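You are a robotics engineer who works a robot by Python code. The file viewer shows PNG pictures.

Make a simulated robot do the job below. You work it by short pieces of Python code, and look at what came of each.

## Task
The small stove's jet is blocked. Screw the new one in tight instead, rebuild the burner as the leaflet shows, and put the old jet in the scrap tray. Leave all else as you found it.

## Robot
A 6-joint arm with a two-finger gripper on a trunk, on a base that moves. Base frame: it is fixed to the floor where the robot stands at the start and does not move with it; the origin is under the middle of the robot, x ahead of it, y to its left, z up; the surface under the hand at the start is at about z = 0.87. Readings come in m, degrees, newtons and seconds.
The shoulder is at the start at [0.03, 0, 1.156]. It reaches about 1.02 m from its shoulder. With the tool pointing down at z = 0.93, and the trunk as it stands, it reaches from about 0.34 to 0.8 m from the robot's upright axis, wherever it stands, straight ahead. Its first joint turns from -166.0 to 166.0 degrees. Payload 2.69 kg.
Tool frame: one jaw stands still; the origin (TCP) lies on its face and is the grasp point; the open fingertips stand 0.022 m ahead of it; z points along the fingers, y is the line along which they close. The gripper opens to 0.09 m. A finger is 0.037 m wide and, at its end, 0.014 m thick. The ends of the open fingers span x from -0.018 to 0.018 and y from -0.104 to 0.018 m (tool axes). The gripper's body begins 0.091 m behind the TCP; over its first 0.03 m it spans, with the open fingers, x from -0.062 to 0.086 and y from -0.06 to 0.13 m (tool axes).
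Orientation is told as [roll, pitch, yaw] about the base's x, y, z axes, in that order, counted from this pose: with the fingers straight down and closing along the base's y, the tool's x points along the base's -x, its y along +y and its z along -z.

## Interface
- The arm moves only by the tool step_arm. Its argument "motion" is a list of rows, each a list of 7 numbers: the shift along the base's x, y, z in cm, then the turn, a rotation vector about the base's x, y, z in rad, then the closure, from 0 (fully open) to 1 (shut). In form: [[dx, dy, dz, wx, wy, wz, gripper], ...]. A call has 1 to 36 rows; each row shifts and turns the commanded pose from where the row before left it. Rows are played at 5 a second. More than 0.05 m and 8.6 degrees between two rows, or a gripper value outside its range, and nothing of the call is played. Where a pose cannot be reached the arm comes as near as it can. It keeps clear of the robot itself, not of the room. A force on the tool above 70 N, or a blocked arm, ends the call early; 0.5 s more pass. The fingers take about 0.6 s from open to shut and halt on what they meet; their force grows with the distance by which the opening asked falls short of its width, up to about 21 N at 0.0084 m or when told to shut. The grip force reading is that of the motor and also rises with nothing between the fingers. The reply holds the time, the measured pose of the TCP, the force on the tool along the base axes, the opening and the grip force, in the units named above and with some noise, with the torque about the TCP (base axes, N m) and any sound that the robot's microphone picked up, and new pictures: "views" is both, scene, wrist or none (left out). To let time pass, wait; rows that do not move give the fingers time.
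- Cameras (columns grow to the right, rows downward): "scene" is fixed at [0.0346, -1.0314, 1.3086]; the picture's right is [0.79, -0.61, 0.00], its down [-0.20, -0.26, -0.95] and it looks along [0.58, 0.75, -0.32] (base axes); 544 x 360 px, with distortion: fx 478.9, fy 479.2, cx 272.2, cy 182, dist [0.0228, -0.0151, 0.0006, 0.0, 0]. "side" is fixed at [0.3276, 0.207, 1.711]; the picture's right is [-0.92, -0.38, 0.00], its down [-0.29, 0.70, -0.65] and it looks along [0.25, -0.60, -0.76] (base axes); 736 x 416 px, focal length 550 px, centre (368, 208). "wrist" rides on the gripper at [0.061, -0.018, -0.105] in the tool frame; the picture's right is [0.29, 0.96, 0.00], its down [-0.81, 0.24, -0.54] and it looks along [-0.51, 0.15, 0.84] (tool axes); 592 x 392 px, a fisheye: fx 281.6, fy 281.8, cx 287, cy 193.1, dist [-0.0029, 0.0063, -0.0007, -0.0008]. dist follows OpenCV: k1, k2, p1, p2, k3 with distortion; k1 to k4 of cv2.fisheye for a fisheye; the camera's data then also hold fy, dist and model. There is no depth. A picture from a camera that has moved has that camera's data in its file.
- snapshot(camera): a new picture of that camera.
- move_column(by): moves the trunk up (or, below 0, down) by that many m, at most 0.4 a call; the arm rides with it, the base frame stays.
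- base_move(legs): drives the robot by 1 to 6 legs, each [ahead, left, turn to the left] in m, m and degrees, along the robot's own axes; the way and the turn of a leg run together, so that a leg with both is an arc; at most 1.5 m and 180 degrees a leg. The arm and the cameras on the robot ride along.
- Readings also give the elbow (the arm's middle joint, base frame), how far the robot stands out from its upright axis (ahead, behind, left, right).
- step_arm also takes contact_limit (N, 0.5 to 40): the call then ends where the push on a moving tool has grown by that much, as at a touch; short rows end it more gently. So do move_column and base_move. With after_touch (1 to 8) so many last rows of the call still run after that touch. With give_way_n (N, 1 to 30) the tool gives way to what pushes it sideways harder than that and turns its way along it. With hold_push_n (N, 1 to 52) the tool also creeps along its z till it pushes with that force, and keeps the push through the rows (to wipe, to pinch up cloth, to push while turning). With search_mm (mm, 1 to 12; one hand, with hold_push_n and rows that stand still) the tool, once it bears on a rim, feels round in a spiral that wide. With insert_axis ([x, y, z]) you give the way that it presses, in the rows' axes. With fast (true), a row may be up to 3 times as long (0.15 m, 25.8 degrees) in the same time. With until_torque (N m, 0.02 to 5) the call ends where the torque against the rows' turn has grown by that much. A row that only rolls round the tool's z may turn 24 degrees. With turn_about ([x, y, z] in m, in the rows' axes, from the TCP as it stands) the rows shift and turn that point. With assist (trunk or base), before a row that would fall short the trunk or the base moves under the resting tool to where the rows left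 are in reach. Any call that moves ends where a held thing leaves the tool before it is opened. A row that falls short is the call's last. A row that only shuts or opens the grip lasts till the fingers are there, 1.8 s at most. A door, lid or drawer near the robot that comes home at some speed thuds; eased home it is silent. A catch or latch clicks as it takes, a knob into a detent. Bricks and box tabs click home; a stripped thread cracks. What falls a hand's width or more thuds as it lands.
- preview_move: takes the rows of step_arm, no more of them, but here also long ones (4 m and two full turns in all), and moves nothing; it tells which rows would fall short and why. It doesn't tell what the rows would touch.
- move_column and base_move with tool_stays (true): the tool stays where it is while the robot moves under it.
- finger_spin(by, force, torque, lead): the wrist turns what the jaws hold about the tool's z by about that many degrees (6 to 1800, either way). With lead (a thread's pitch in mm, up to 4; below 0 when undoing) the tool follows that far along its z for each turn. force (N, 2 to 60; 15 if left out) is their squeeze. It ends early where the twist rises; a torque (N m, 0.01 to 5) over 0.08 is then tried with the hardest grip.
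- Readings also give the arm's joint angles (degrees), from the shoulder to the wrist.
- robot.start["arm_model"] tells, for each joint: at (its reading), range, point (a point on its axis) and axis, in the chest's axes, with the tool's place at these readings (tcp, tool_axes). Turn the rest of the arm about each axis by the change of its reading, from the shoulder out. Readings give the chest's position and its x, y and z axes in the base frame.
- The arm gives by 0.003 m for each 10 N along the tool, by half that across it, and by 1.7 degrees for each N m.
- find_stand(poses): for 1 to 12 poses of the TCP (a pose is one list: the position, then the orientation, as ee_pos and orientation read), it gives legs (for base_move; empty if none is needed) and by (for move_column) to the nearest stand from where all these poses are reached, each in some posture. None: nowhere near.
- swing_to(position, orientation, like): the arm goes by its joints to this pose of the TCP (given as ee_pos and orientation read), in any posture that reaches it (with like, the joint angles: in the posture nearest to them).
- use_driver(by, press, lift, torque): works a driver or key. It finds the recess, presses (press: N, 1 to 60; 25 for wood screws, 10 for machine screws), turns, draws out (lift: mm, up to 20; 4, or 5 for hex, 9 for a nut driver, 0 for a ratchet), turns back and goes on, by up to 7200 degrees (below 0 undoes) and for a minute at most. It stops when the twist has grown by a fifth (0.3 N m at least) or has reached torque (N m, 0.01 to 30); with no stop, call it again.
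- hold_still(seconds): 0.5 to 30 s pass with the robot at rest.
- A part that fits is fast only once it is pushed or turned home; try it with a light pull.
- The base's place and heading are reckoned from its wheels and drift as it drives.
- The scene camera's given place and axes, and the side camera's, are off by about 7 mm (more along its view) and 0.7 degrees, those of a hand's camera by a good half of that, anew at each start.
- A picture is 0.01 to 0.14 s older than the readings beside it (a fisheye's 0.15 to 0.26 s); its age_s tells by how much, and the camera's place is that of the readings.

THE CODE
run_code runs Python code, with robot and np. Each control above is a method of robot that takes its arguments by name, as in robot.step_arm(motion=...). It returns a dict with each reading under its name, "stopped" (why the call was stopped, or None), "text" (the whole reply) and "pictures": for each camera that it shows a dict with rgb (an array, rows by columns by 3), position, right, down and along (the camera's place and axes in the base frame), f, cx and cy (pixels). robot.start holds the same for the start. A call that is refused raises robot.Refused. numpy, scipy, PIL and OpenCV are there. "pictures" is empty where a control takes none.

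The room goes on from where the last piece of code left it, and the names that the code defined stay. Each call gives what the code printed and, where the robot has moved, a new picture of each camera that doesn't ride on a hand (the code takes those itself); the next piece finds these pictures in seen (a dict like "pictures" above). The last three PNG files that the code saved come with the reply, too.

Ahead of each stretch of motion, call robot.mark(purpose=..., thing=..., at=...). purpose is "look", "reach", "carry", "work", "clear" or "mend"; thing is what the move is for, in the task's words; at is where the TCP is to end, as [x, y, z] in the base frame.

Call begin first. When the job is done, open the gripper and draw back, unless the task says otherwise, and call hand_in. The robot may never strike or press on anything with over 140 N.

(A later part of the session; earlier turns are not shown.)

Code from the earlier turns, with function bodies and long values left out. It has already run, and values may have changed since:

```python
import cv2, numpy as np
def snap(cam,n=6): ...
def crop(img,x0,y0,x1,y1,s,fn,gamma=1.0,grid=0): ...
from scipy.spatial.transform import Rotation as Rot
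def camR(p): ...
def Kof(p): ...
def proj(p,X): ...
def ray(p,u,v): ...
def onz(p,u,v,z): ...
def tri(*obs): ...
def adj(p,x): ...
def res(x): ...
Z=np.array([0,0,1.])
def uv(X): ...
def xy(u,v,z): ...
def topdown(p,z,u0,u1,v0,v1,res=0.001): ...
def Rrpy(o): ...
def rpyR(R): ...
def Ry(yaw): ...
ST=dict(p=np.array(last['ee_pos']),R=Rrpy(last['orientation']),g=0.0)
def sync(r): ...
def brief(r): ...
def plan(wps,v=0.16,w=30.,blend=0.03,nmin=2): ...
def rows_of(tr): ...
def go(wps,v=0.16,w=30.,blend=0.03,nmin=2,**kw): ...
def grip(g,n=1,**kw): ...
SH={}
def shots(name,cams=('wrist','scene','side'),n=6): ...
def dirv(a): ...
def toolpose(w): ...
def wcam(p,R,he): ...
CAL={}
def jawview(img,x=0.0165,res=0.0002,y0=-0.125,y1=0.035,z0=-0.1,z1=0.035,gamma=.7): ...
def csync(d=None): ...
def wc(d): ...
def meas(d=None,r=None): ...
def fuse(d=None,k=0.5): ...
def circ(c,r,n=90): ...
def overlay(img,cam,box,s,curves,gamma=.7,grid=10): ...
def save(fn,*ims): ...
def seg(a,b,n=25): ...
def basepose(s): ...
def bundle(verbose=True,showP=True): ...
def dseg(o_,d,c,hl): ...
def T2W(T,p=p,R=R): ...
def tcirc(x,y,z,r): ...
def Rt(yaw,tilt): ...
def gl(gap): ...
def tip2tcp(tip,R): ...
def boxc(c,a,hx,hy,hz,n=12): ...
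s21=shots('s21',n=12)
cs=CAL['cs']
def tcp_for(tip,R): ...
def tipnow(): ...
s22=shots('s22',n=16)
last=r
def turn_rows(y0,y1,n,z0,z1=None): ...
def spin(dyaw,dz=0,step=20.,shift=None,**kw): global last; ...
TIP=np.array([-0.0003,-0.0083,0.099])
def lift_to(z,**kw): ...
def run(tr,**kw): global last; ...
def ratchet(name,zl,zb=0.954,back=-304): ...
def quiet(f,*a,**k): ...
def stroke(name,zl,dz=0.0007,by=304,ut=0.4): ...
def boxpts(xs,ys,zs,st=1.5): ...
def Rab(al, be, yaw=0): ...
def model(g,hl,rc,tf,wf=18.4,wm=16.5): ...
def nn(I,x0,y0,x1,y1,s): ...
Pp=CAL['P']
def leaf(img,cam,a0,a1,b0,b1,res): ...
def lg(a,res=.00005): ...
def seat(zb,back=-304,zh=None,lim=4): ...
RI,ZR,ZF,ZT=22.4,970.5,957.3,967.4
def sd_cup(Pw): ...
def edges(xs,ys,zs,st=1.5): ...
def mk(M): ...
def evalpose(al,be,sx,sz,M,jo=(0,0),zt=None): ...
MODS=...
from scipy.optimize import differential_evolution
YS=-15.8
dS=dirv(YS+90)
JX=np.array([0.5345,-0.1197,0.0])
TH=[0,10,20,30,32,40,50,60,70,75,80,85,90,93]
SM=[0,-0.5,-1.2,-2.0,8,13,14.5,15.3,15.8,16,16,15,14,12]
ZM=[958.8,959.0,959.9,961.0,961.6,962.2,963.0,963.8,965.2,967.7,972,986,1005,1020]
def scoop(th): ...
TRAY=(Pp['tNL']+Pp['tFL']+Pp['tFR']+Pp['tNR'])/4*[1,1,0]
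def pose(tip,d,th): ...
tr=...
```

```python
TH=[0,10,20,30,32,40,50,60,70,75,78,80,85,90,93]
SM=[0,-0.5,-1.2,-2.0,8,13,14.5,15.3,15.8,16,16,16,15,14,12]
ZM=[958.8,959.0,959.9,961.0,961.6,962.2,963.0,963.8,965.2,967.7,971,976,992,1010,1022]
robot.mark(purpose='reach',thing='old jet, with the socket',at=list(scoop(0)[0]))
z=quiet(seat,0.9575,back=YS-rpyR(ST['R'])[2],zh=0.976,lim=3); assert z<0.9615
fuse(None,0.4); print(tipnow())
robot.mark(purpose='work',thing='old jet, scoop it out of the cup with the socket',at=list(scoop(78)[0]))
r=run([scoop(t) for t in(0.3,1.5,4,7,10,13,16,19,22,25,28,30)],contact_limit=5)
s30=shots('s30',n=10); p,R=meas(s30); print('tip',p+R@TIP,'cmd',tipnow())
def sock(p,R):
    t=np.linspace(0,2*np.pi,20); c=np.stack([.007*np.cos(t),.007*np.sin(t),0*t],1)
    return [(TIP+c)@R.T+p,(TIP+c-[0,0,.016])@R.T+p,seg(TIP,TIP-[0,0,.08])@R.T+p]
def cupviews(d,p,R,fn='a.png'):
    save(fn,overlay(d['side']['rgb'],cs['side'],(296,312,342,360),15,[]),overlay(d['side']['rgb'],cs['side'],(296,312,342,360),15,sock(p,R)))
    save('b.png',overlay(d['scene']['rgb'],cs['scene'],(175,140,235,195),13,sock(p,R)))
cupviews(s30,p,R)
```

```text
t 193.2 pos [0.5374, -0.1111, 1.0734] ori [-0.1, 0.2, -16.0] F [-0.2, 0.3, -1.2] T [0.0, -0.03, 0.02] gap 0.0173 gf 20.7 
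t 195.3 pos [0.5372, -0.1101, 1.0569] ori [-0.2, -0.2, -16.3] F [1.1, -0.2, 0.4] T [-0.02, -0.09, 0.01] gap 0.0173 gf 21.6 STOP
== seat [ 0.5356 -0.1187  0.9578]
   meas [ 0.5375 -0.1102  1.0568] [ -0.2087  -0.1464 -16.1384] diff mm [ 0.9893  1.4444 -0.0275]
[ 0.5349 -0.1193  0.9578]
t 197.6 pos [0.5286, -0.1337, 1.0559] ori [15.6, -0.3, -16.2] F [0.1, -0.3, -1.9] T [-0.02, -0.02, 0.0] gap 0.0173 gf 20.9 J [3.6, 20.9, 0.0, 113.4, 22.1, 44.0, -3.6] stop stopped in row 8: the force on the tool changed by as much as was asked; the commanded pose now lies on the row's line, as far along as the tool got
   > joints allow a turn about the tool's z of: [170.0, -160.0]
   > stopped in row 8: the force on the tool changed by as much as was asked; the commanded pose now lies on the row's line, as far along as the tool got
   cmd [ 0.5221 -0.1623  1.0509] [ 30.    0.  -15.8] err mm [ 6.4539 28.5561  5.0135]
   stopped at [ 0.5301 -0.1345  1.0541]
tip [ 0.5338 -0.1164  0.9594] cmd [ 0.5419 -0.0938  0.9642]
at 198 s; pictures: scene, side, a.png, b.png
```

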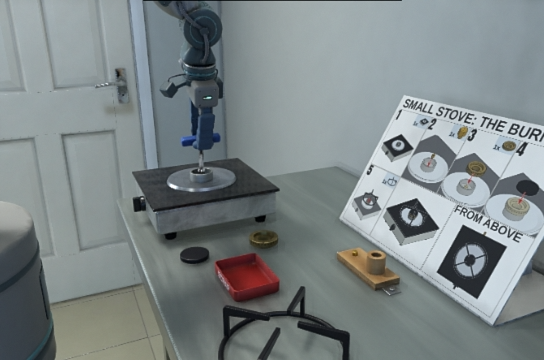

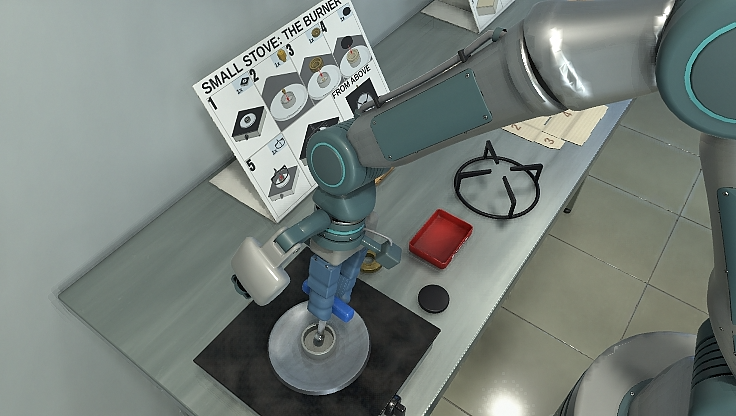

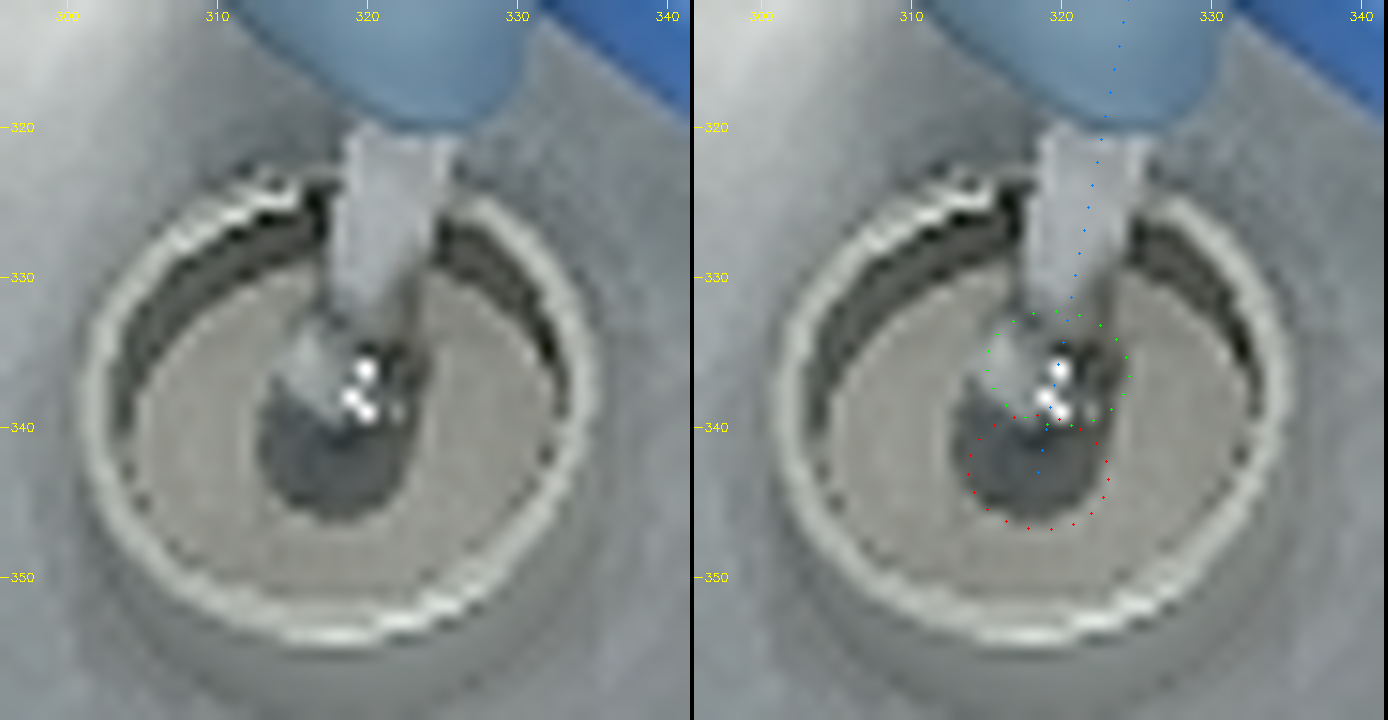

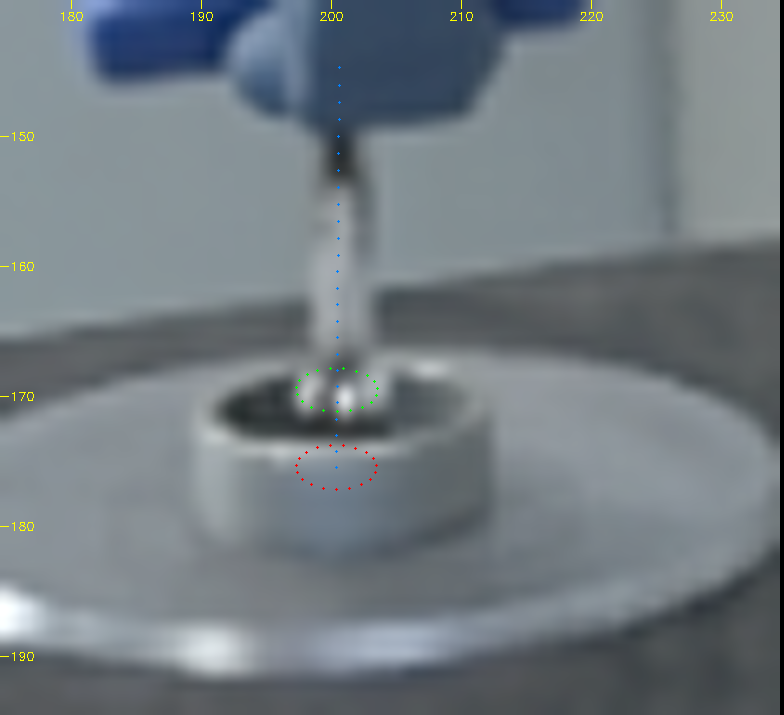

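```python
ST['p'],ST['R']=meas(s30); t0=tipnow(); print((t0-JX)@dS,(t0-JX)@dirv(YS))
R=ST['R'].copy()
def rel(ds,dz,R_=None): R_=R if R_ is None else R_; return tcp_for(t0+dS*ds/1000+Z*dz/1000,R_),R_,1.0
r=run([rel(0.8,0),rel(1.7,0.1),rel(2.5,0.2),rel(2.5,0.2),rel(2.5,0.2)])
r=run([rel(2.7,0.9),rel(2.9,1.7),rel(3.1,2.5),rel(3.3,3.3),rel(3.5,4.0),rel(3.5,4.0),rel(3.5,4.0)])
s31=shots('s31',n=10); p,R1=meas(s31); print('tip',p+R1@TIP,'cmd',tipnow())
cupviews(s31,p,R1)
save('c.png',*[crop(d['wrist']['rgb'],220,55,340,270,4,None,.7,10) for d in(s21,SH['k8'],s31)])
```

```text
0.0029539578408333367 -0.0015321736601162004
t 198.6 pos [0.5281, -0.1348, 1.0567] ori [15.8, 0.3, -16.1] F [-1.5, -1.9, 0.3] T [-0.29, 0.19, -0.01] gap 0.0173 gf 20.9 J [3.6, 21.3, 0.0, 112.8, 22.2, 44.8, -3.5] stop None
   > mean force: [-1.64, -2.34, 1.3]
   > joints allow a turn about the tool's z of: [170.0, -170.0]
   cmd [ 0.5286 -0.1318  1.0572] [ 15.627   -0.2616 -16.1098] err mm [-0.5126 -3.0305 -0.4839]
t 200.3 pos [0.5292, -0.1332, 1.0609] ori [16.2, 0.2, -16.2] F [0.0, -0.3, -0.9] T [0.01, 0.0, 0.01] gap 0.0173 gf 20.6 J [3.6, 21.0, 0.0, 112.7, 22.9, 45.0, -3.9] stop None
   > mean force: [-0.05, 0.37, -0.88]
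   > joints allow a turn about the tool's z of: [170.0, -170.0]
   cmd [ 0.5289 -0.1308  1.061 ] [ 15.627   -0.2616 -16.1098] err mm [ 0.3152 -2.3927 -0.0839]
tip [ 0.5358 -0.1136  0.9636] cmd [ 0.5348 -0.1131  0.9634]
at 200 s; pictures: scene, side, a.png, b.png, c.png
```

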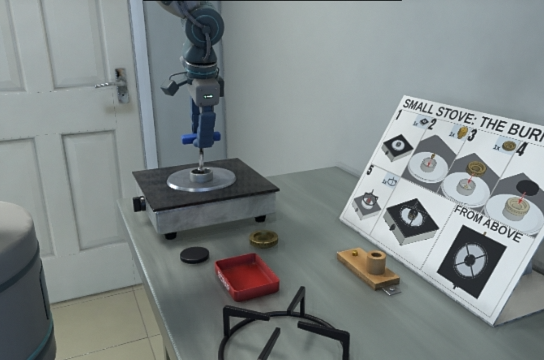

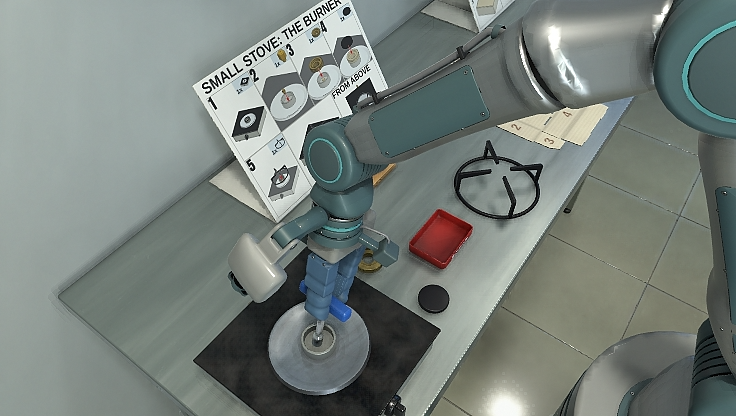

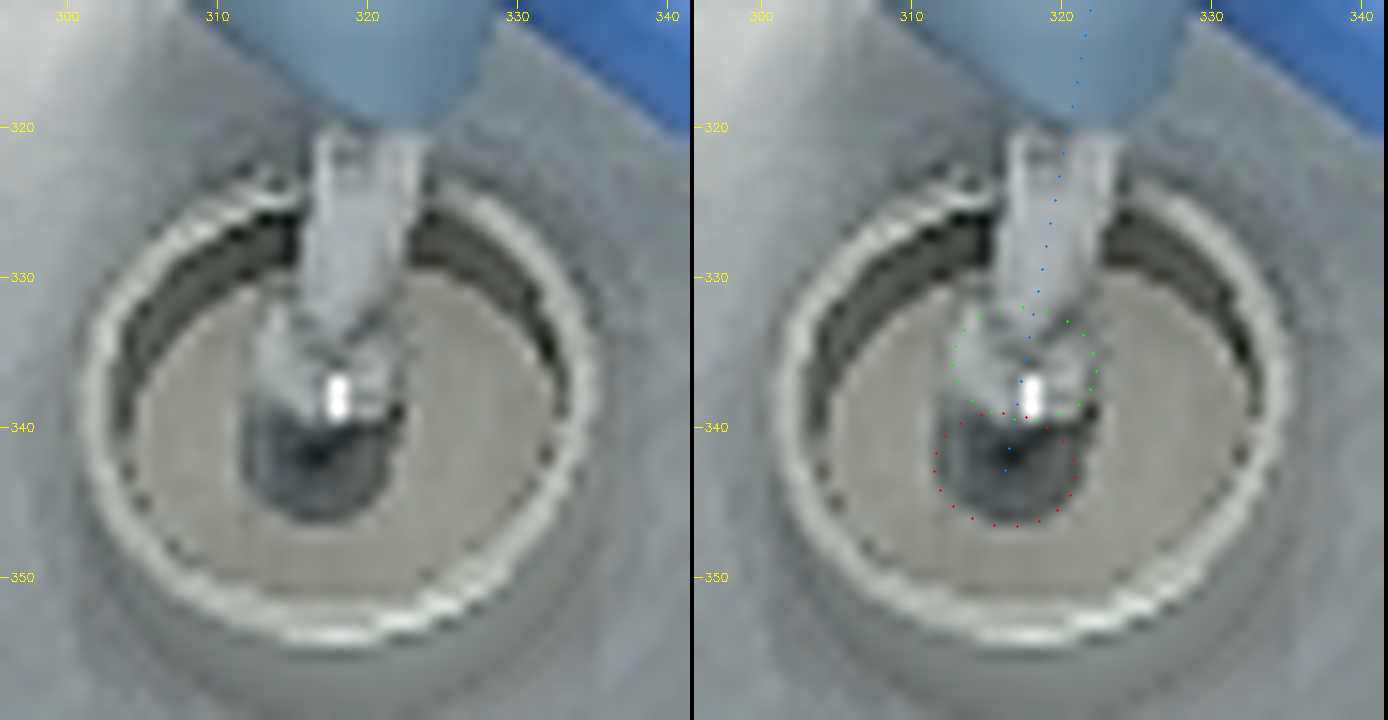

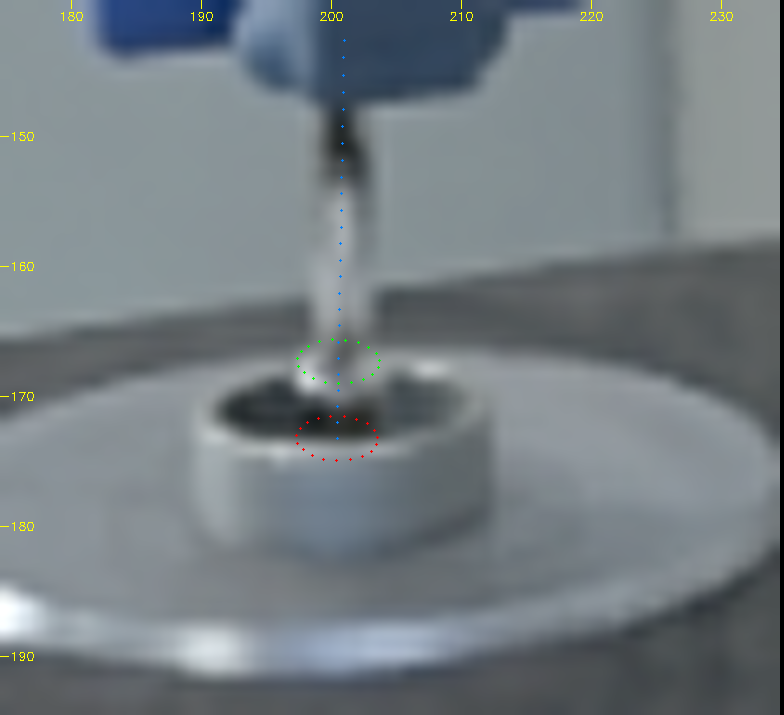

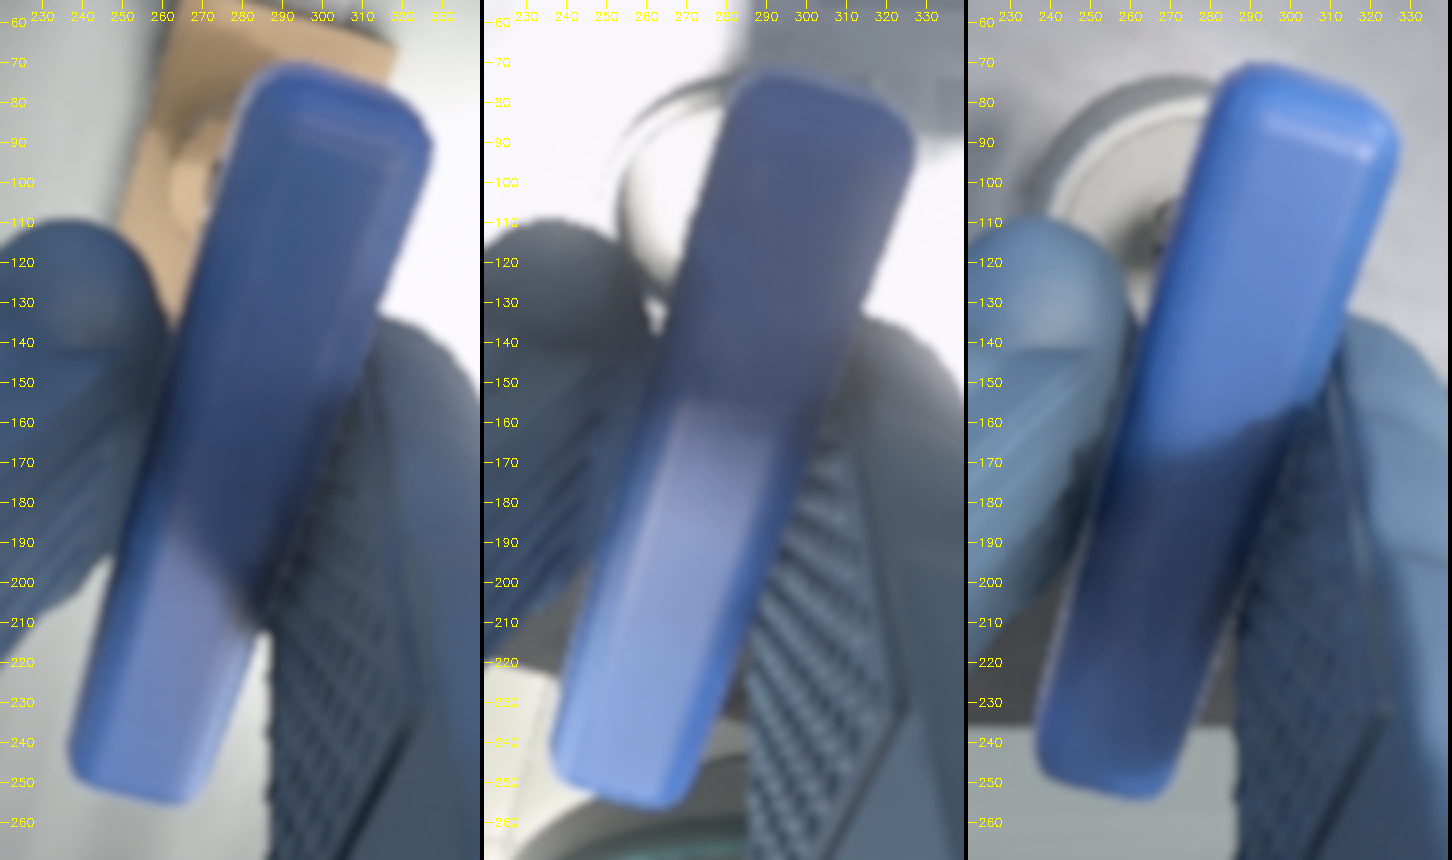

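```python
def run(tr,**kw):
    global last
    p0=ST['p'].copy(); R0_=ST['R'].copy()
    r=robot.step_arm(motion=rows_of(tr),**kw); last=r
    ST['p'],ST['R'],ST['g']=tr[-1][0].copy(),tr[-1][1].copy(),tr[-1][2]
    brief(r); print('   cmd',ST['p'],rpyR(ST['R']),'err mm',(np.array(r['ee_pos'])-ST['p'])*1000)
    if r['stopped']:
        m,Rm=meas()
        if "on the row's line" in r['stopped'] and Rot.from_matrix(R0_@ST['R'].T).magnitude()<0.02:
            d=tr[-1][0]-p0; d/=np.linalg.norm(d); ST['p']=p0+d*((m-p0)@d)
        else: ST['p'],ST['R']=m,Rm
        print('   stopped at',ST['p'])
    return r
fuse(s31,0.5)
TH=[16,19,23,30,40,50,60,70,75,78,80,85,90,93]
SM=[6.3,8,10,12,13.8,14.8,15.5,15.8,16,16,16,15,14,12]
ZM=[963.5,962.2,961.4,961.5,962.4,963.2,963.9,965.4,967.7,971,976,992,1010,1022]
r=run([scoop(t) for t in(17,19,21,23,26,29,32,35,38,41,44,47,50,53,55,56)],contact_limit=4)
s32=shots('s32',n=12); p,R1=meas(s32); print('tip',p+R1@TIP,'cmd',tipnow(),(p+R1@TIP-JX)@dS)
cupviews(s32,p,R1)
save('c.png',crop(s32['wrist']['rgb'],200,55,340,200,6,None,.7,10))
```

```text
meas [ 0.5303 -0.1325  1.0609] [ 16.2352   0.1307 -16.1635] diff mm [ 1.3879 -1.7252 -0.0463]
t 202.8 pos [0.5248, -0.1575, 1.0477] ori [35.3, 0.3, -15.8] F [0.6, 0.1, -0.7] T [0.02, 0.0, -0.01] gap 0.0173 gf 20.1 J [15.0, 24.5, 0.0, 116.2, 48.5, 50.5, -35.0] stop stopped in row 10: the force on the tool changed by as much as was asked; the commanded pose now lies on the row's line, as far along as the tool got
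   > joints allow a turn about the tool's z of: [200.0, -130.0]
   > stopped in row 10: the force on the tool changed by as much as was asked; the commanded pose now lies on the row's line, as far along as the tool got
   cmd [ 0.5173 -0.1795  1.0259] [ 56.    0.  -15.8] err mm [ 7.5282 21.9812 21.8389]
   stopped at [ 0.5245 -0.1572  1.0483]
tip [ 0.5382 -0.1087  0.9627] cmd [ 0.5382 -0.1087  0.9627] 0.01161646211549857
at 203 s; pictures: scene, side, a.png, b.png, c.png
```

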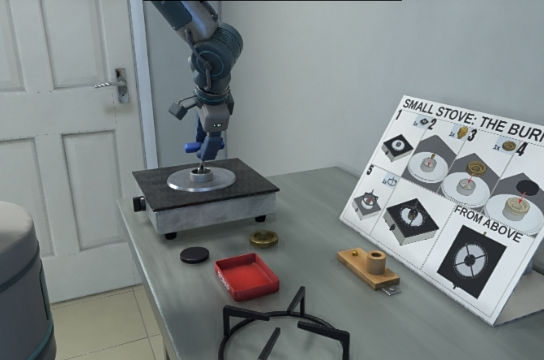

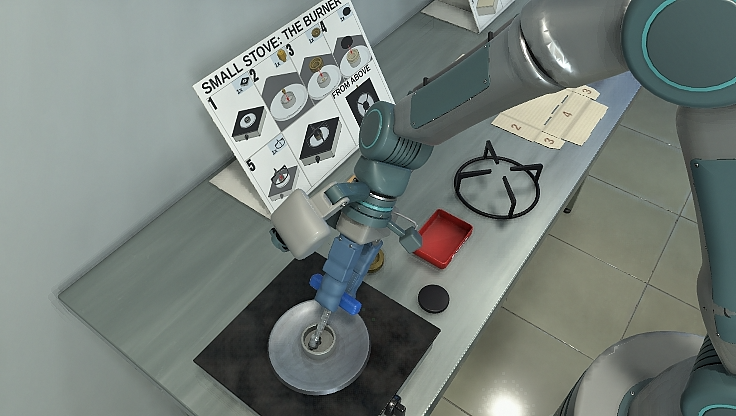

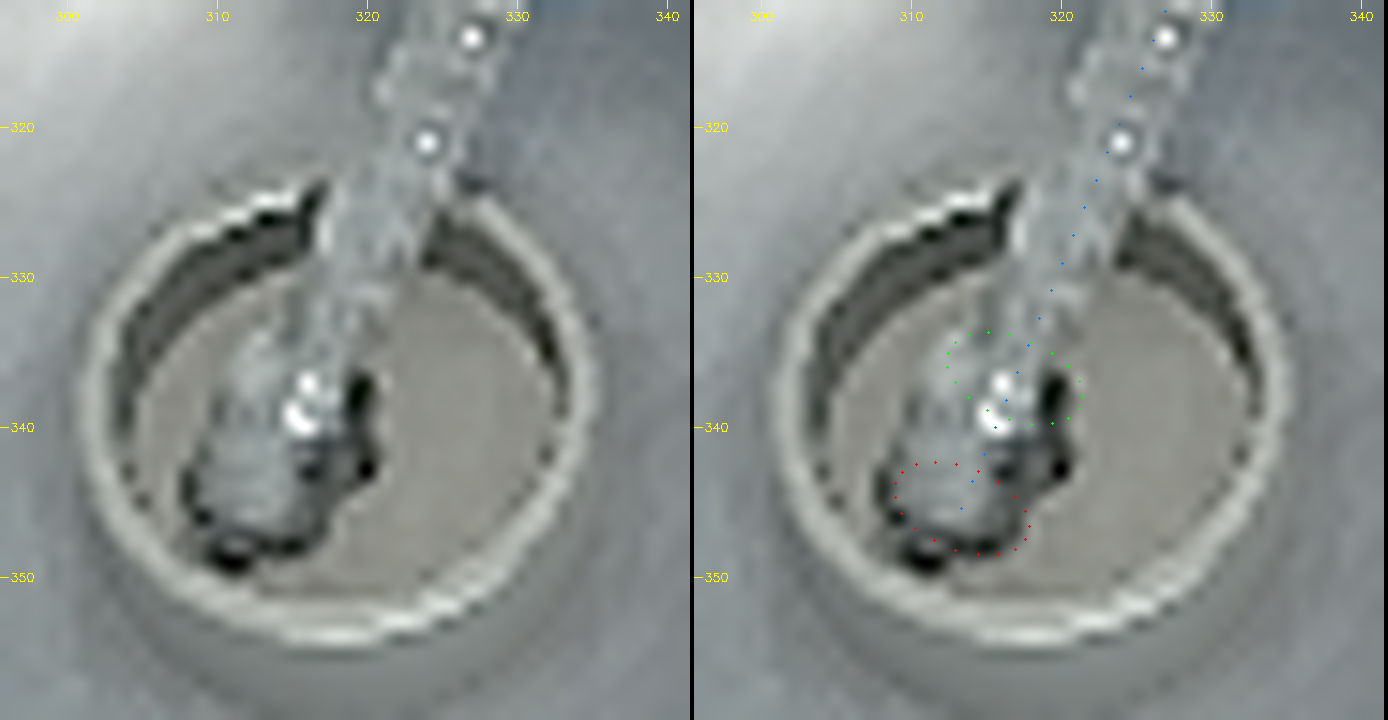

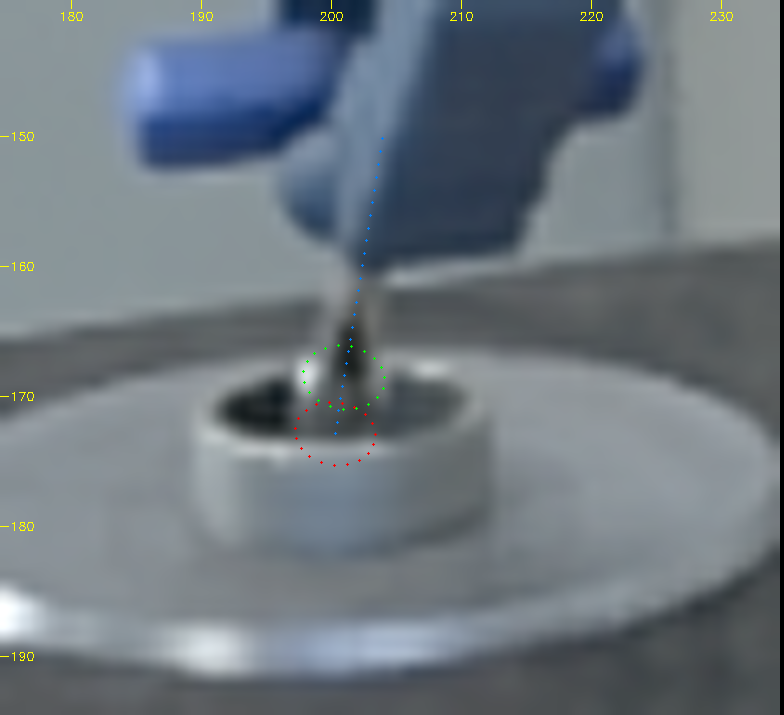

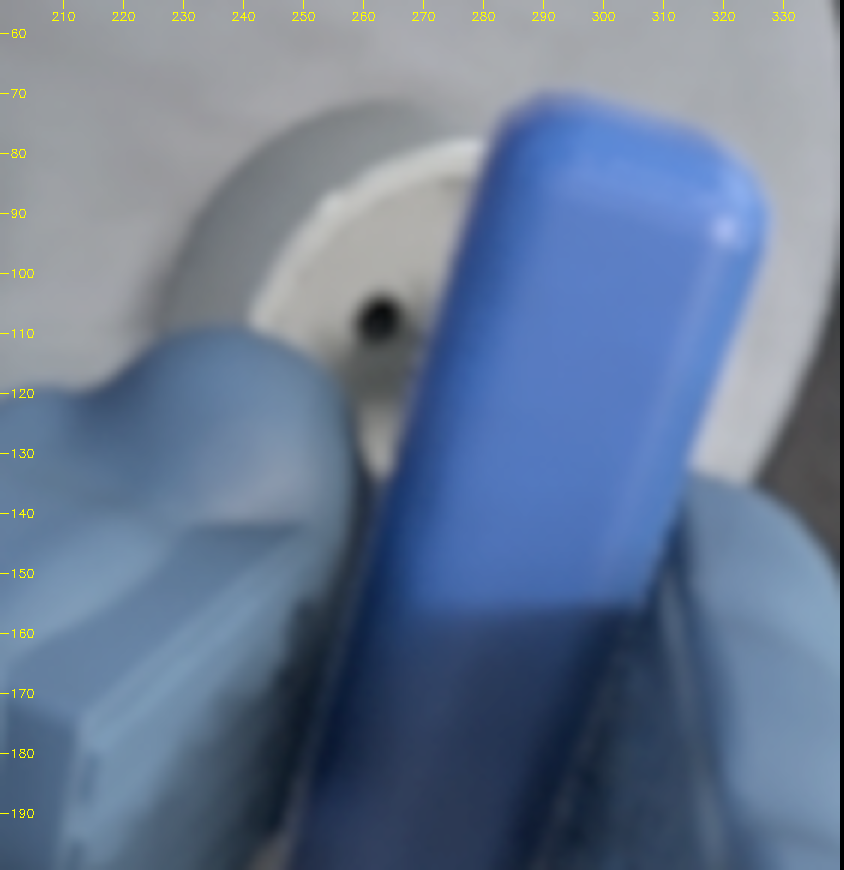

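```python
TH=[35.3,37,40,50,60,70,75,78,80,85,90,93]
SM=[11.6,13.2,14.6,15.6,15.9,16,16,16,16,15,14,12]
ZM=[962.7,963.2,963.6,964.5,965.3,966.4,968,971,976,992,1010,1022]
r=run([scoop(t) for t in(36,37.5,39.5,42,44.5,47,49.5,52,54.5,57,59.5,61.5,62.5)],contact_limit=4)
s33=shots('s33',n=12); p,R1=meas(s33); print('tip',p+R1@TIP,'cmd',tipnow(),(p+R1@TIP-JX)@dS)
cupviews(s33,p,R1)
save('c.png',crop(s33['wrist']['rgb'],200,55,340,200,6,None,.7,10))
```

```text
t 206.6 pos [0.5151, -0.1822, 1.0183] ori [62.3, -0.1, -16.0] F [-0.7, -0.2, -0.2] T [-0.01, 0.02, -0.03] gap 0.0173 gf 20.5 J [27.2, 38.1, 0.0, 116.4, 67.6, 69.9, -63.6] stop None
   > joints allow a turn about the tool's z of: [230.0, -110.0]
   cmd [ 0.5157 -0.1851  1.0187] [ 62.5   0.  -15.8] err mm [-0.5809  2.9036 -0.3503]
tip [ 0.5382 -0.1028  0.9649] cmd [ 0.5388 -0.1044  0.9656] 0.01722188649624209
at 207 s; pictures: scene, side, a.png, b.png, c.png
```

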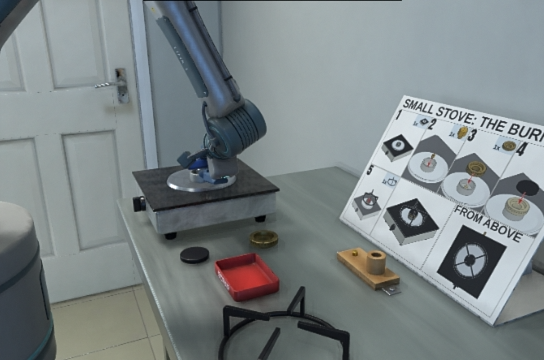

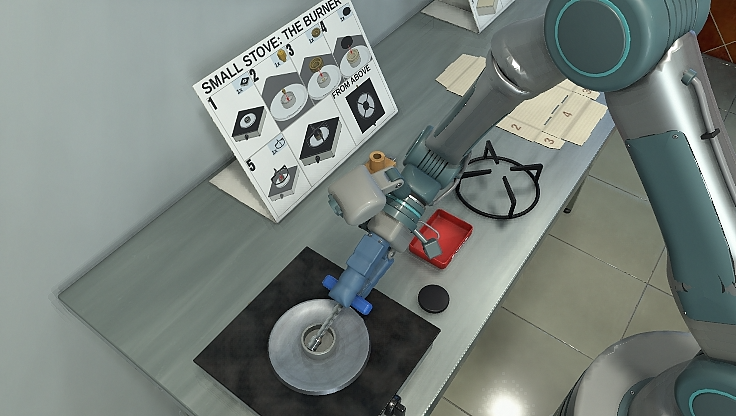

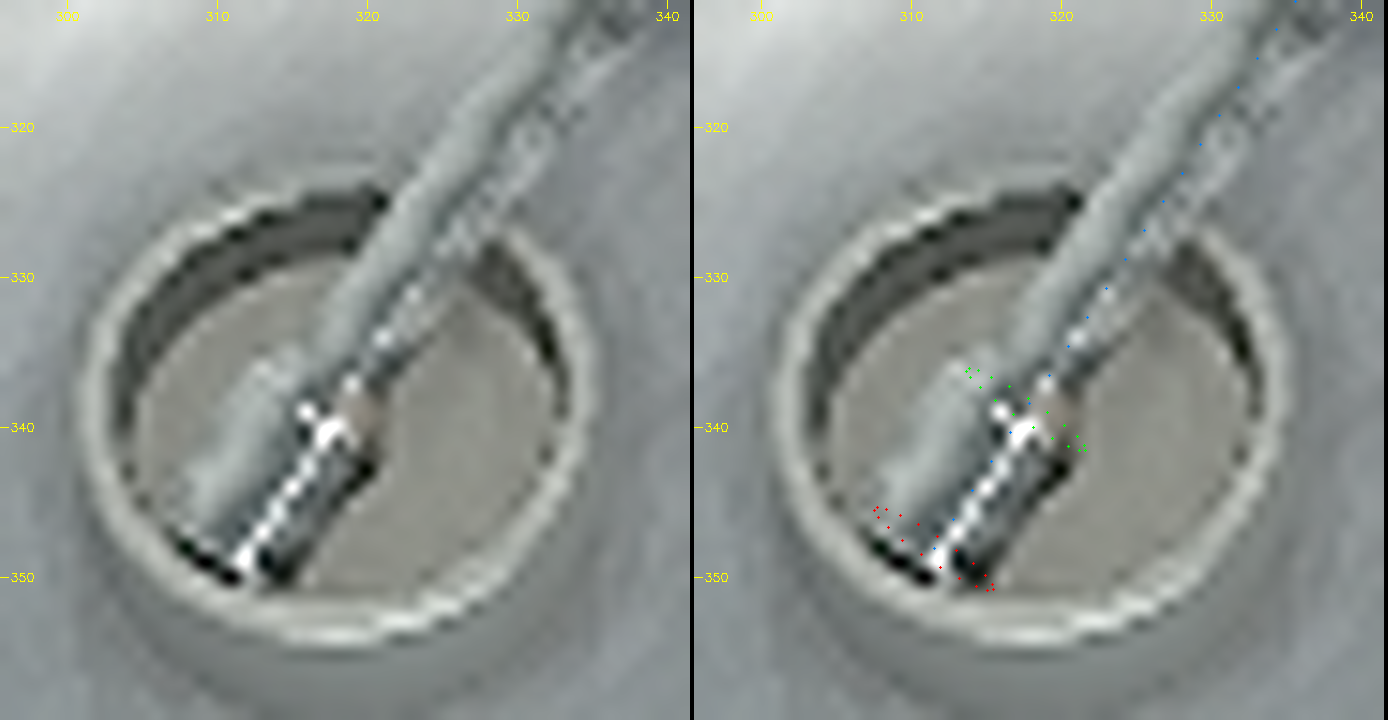

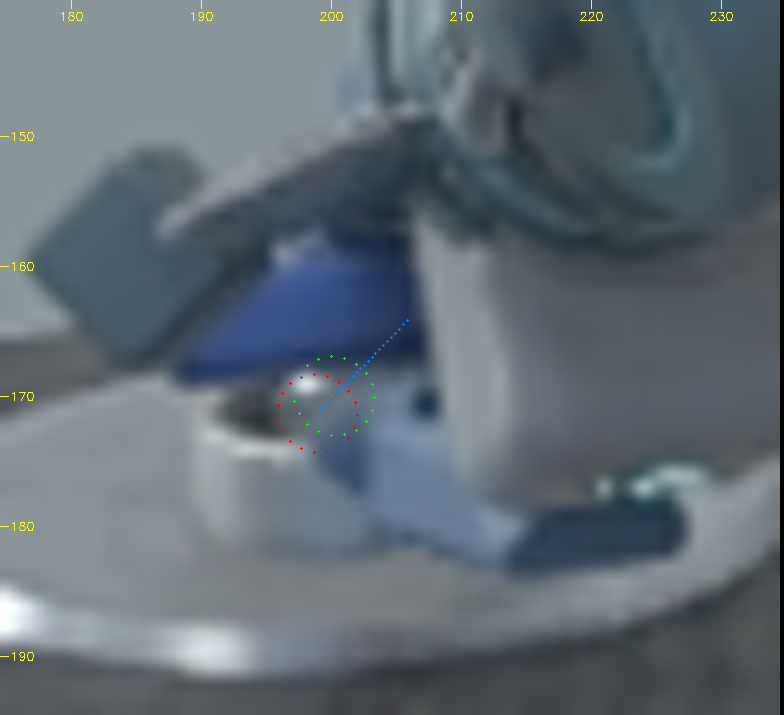

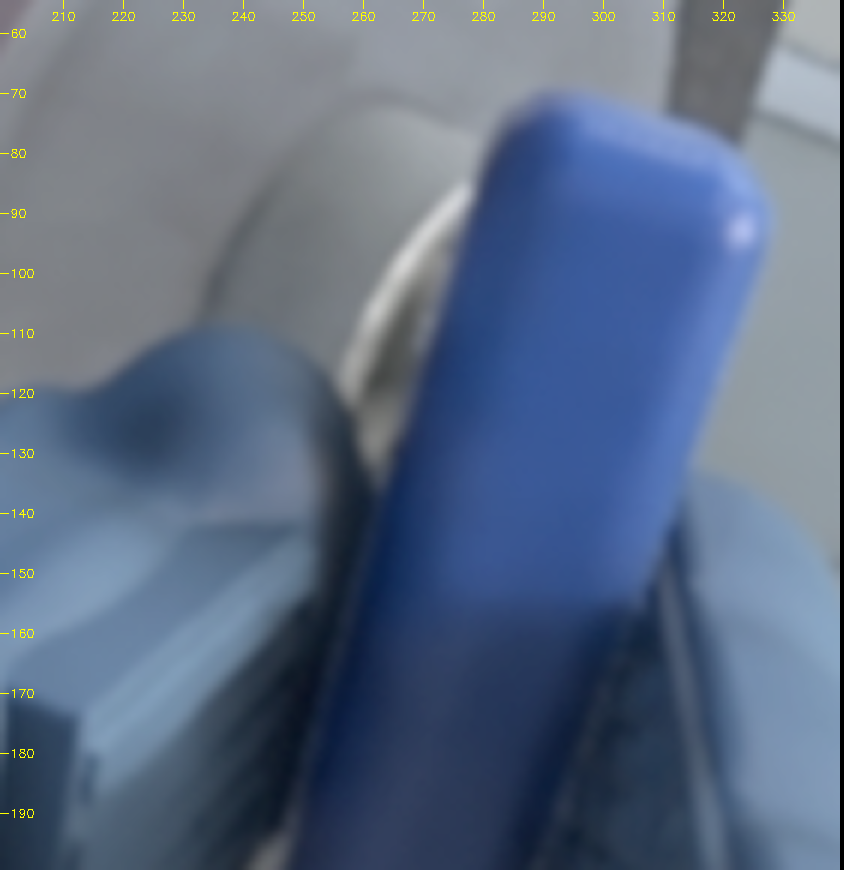

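```python
fuse(s33,0.4)
robot.mark(purpose='carry',thing='old jet, in the socket',at=list(pose(TRAY+Z*0.905,20,80)[0]))
r=run([scoop(t) for t in(63.5,65.5,68,70.5,73,75,76.5,78,79,80,81.3,82.6,84,85.5,87,88.5,90,91.5,92.5,93)],contact_limit=5)
s34=shots('s34',n=12); p,R1=meas(s34); print('tip',p+R1@TIP,'cmd',tipnow(),(p+R1@TIP-JX)@dS)
save('a.png',overlay(s34['side']['rgb'],cs['side'],(290,305,345,362),16,[]))
save('b.png',overlay(s34['scene']['rgb'],cs['scene'],(165,120,245,195),10,sock(p,R1)))
```

```text
meas [ 0.5147 -0.1833  1.0182] [ 62.346   -0.0892 -15.9738] diff mm [-0.9666  1.7715 -0.4426]
t 211.1 pos [0.5121, -0.2011, 1.0248] ori [92.9, 0.2, -16.0] F [-0.9, -0.2, -1.3] T [-0.03, -0.02, -0.02] gap 0.0173 gf 20.9 J [32.3, 53.9, 0.0, 110.1, 74.7, 97.4, -74.6] stop None
   > joints allow a turn about the tool's z of: [240.0, -90.0]
   cmd [ 0.5104 -0.2036  1.0251] [ 93.    0.  -15.8] err mm [ 1.6584  2.5187 -0.3074]
tip [ 0.5392 -0.1068  1.0224] cmd [ 0.5378 -0.1082  1.022 ] 0.013665065906097727
at 211 s; pictures: scene, side, a.png, b.png
```

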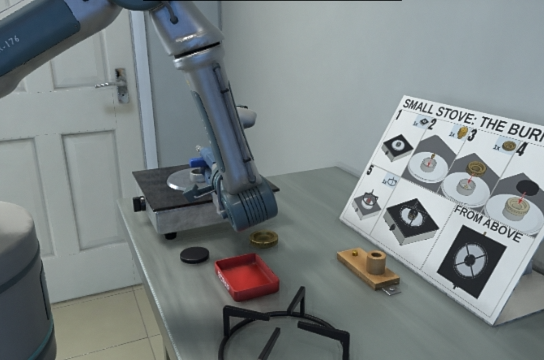

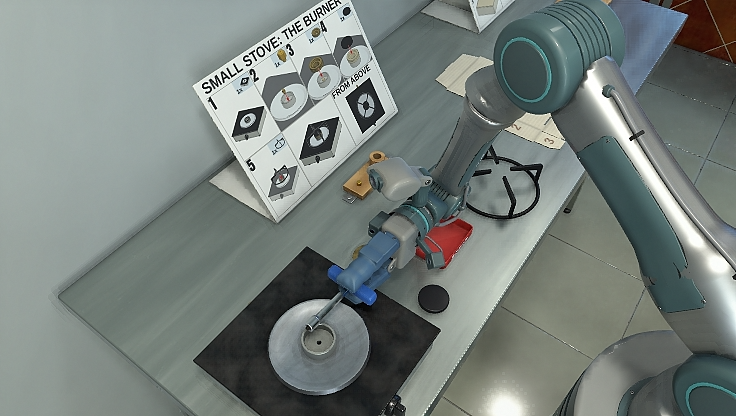

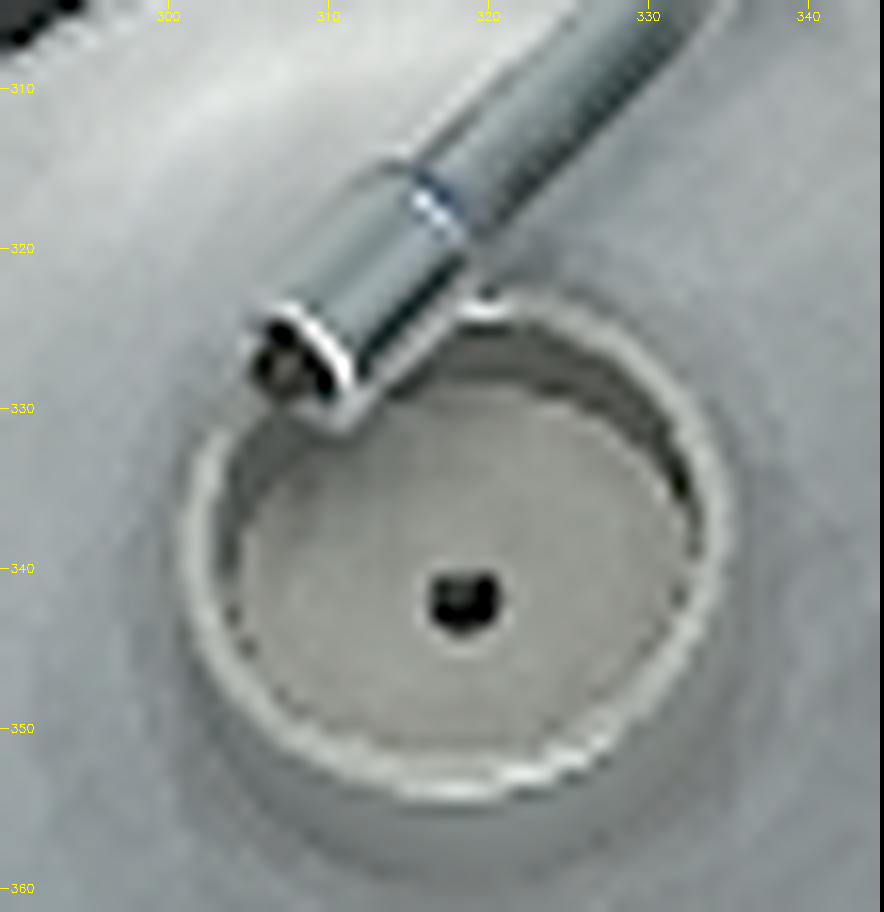

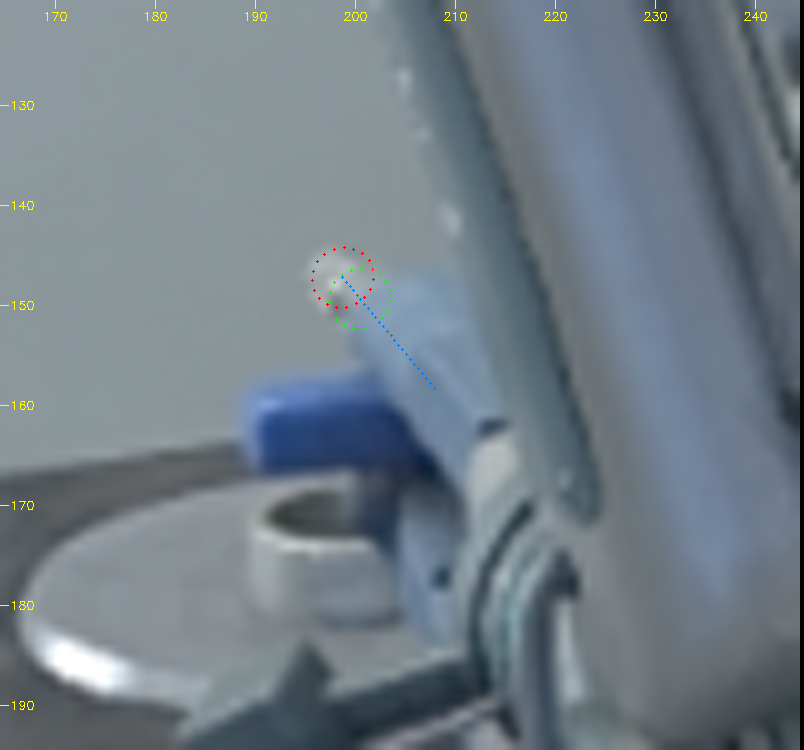

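```python
fuse(s34,0.5)
def tippath(keys,n):
    """keys: (tip,d,theta); smooth path in tip space"""
    K=np.array([[*k[0],k[1],k[2]] for k in keys]); L=np.r_[0,np.cumsum([max(np.linalg.norm(K[i+1,:3]-K[i,:3]),abs(K[i+1,3]-K[i,3])*.004,abs(K[i+1,4]-K[i,4])*.004) for i in range(len(K)-1)])]
    t=np.linspace(0,1,400); a=max(.15,2.5/n); vel=np.sin(np.minimum(1,np.minimum(t,1-t)/a)*np.pi/2); c=np.cumsum(vel); c=(c-c[0])/(c[-1]-c[0])
    out=[]
    for x in np.interp(np.arange(1,n+1)/n,t,c)*L[-1]:
        b=min(.02,x,L[-1]-x); xs=x+np.linspace(-b,b,9); q=np.array([np.interp(xs,L,K[:,j]).mean() for j in range(5)]); out.append(pose(q[:3],q[3],q[4]))
    return out
TP=TRAY-dirv(20)*0.008
r=run(tippath([(tipnow(),YS+90,93),([0.49,-0.28,1.03],50,94),(TP+Z*1.0,22,94),(TP+Z*0.945,20,89),(TP+Z*0.922,20,84)],26))
assert not r['stopped']
robot.mark(purpose='work',thing='old jet, tip it into the scrap tray',at=list(pose(TP+Z*0.892,20,35)[0]))
r=run(tippath([(tipnow(),20,84),(TP+Z*0.905,20,77),(TP+Z*0.897,20,68),(TP+Z*0.892,20,55),(TP+Z*0.892,20,35)],16),contact_limit=8)
s35=shots('s35',n=10)
save('a.png',crop(s35['side']['rgb'],400,200,480,275,10,None,.8,10),crop(s35['scene']['rgb'],205,240,295,310,9,None,.8,10))
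```

```text
meas [ 0.5117 -0.2023  1.0255] [ 93.0328   0.1774 -15.9069] diff mm [1.2757 1.3684 0.3446]
t 216.7 pos [0.3373, -0.4683, 0.9385] ori [83.8, -0.1, -70.0] F [-0.3, -0.4, -1.3] T [-0.01, -0.02, 0.02] gap 0.0173 gf 21.0 J [77.3, 57.4, 0.0, 124.2, 82.8, 83.7, -91.9] stop None
   > joints allow a turn about the tool's z of: [260.0, -80.0]
   cmd [ 0.3371 -0.469   0.9406] [ 84.   0. -70.] err mm [ 0.2256  0.7356 -2.1028]
t 220.5 pos [0.3813, -0.4534, 0.9756] ori [34.9, -0.2, -70.0] F [-0.1, -0.1, -1.3] T [0.05, 0.02, 0.02] gap 0.0173 gf 20.9 J [56.1, 26.5, 0.0, 130.3, 70.7, 36.0, -50.2] stop None
   > joints allow a turn about the tool's z of: [220.0, -120.0]
   cmd [ 0.3818 -0.4528  0.9779] [ 35.   0. -70.] err mm [-0.5085 -0.6462 -2.2567]
at 221 s; pictures: scene, side, a.png
```

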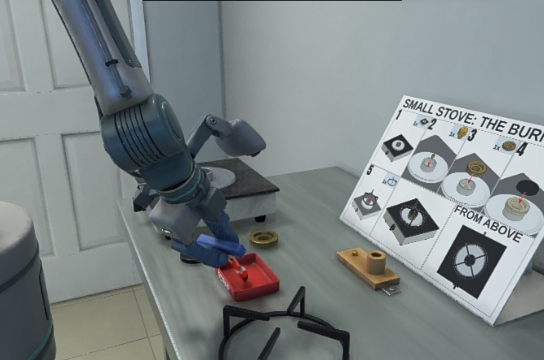

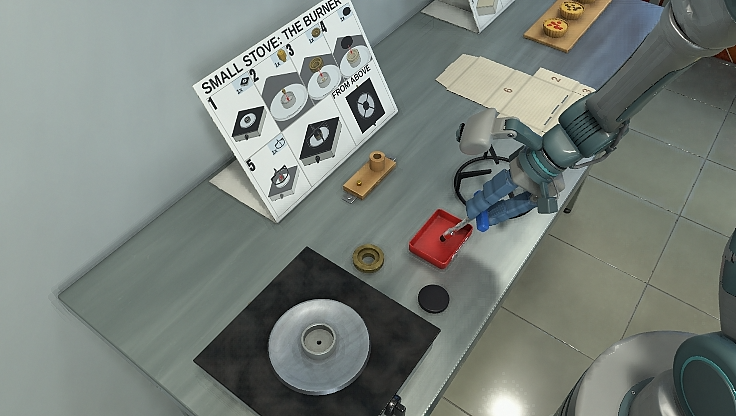

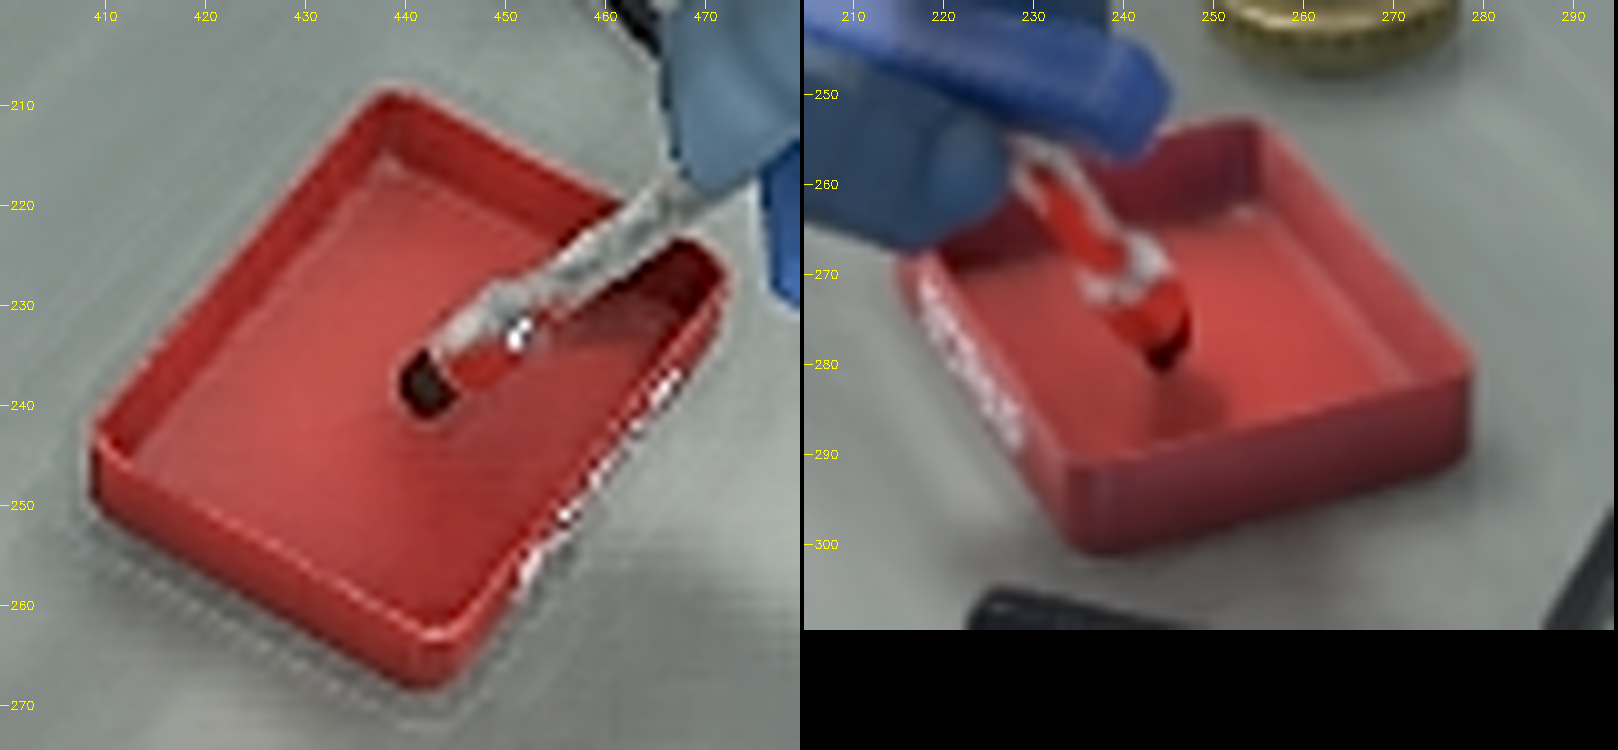

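```python
r=run(tippath([(tipnow(),20,35),(TP+Z*0.893,20,0)],9))
r=grip(1.0,2)
s36=shots('s36',n=10); fuse(s36,0.5)
save('a.png',crop(s36['side']['rgb'],400,200,480,275,10,None,.8,10),crop(s36['scene']['rgb'],205,240,295,310,9,None,.8,10))
```

```text
t 222.6 pos [0.4362, -0.4313, 0.9908] ori [-0.1, -0.1, -69.8] F [0.1, -0.5, -0.8] T [0.0, -0.02, 0.03] gap 0.0173 gf 20.9 J [33.1, 27.1, 0.0, 114.5, -0.2, 38.2, 36.5] stop None
   > joints allow a turn about the tool's z of: [130.0, -210.0]
   cmd [ 0.4366 -0.4328  0.992 ] [  0.   0. -70.] err mm [-0.3785  1.5191 -1.2   ]
t 223.1 pos [0.4362, -0.4314, 0.9909] ori [0.0, -0.1, -69.8] F [0.5, -0.4, -0.6] T [0.06, 0.01, -0.01] gap 0.0173 gf 21.0 J [33.1, 27.0, 0.0, 114.5, -0.1, 38.1, 36.3] stop None
   > mean force: [0.28, -0.24, -0.56]
   > joints allow a turn about the tool's z of: [130.0, -210.0]
   cmd [ 0.4366 -0.4328  0.992 ] [  0.   0. -70.] err mm [-0.3785  1.4191 -1.1   ]
   meas [ 0.4363 -0.4318  0.9911] [  0.0249  -0.1177 -69.6934] diff mm [-0.3137  1.0674 -0.9193]
at 223 s; pictures: scene, side, a.png
```

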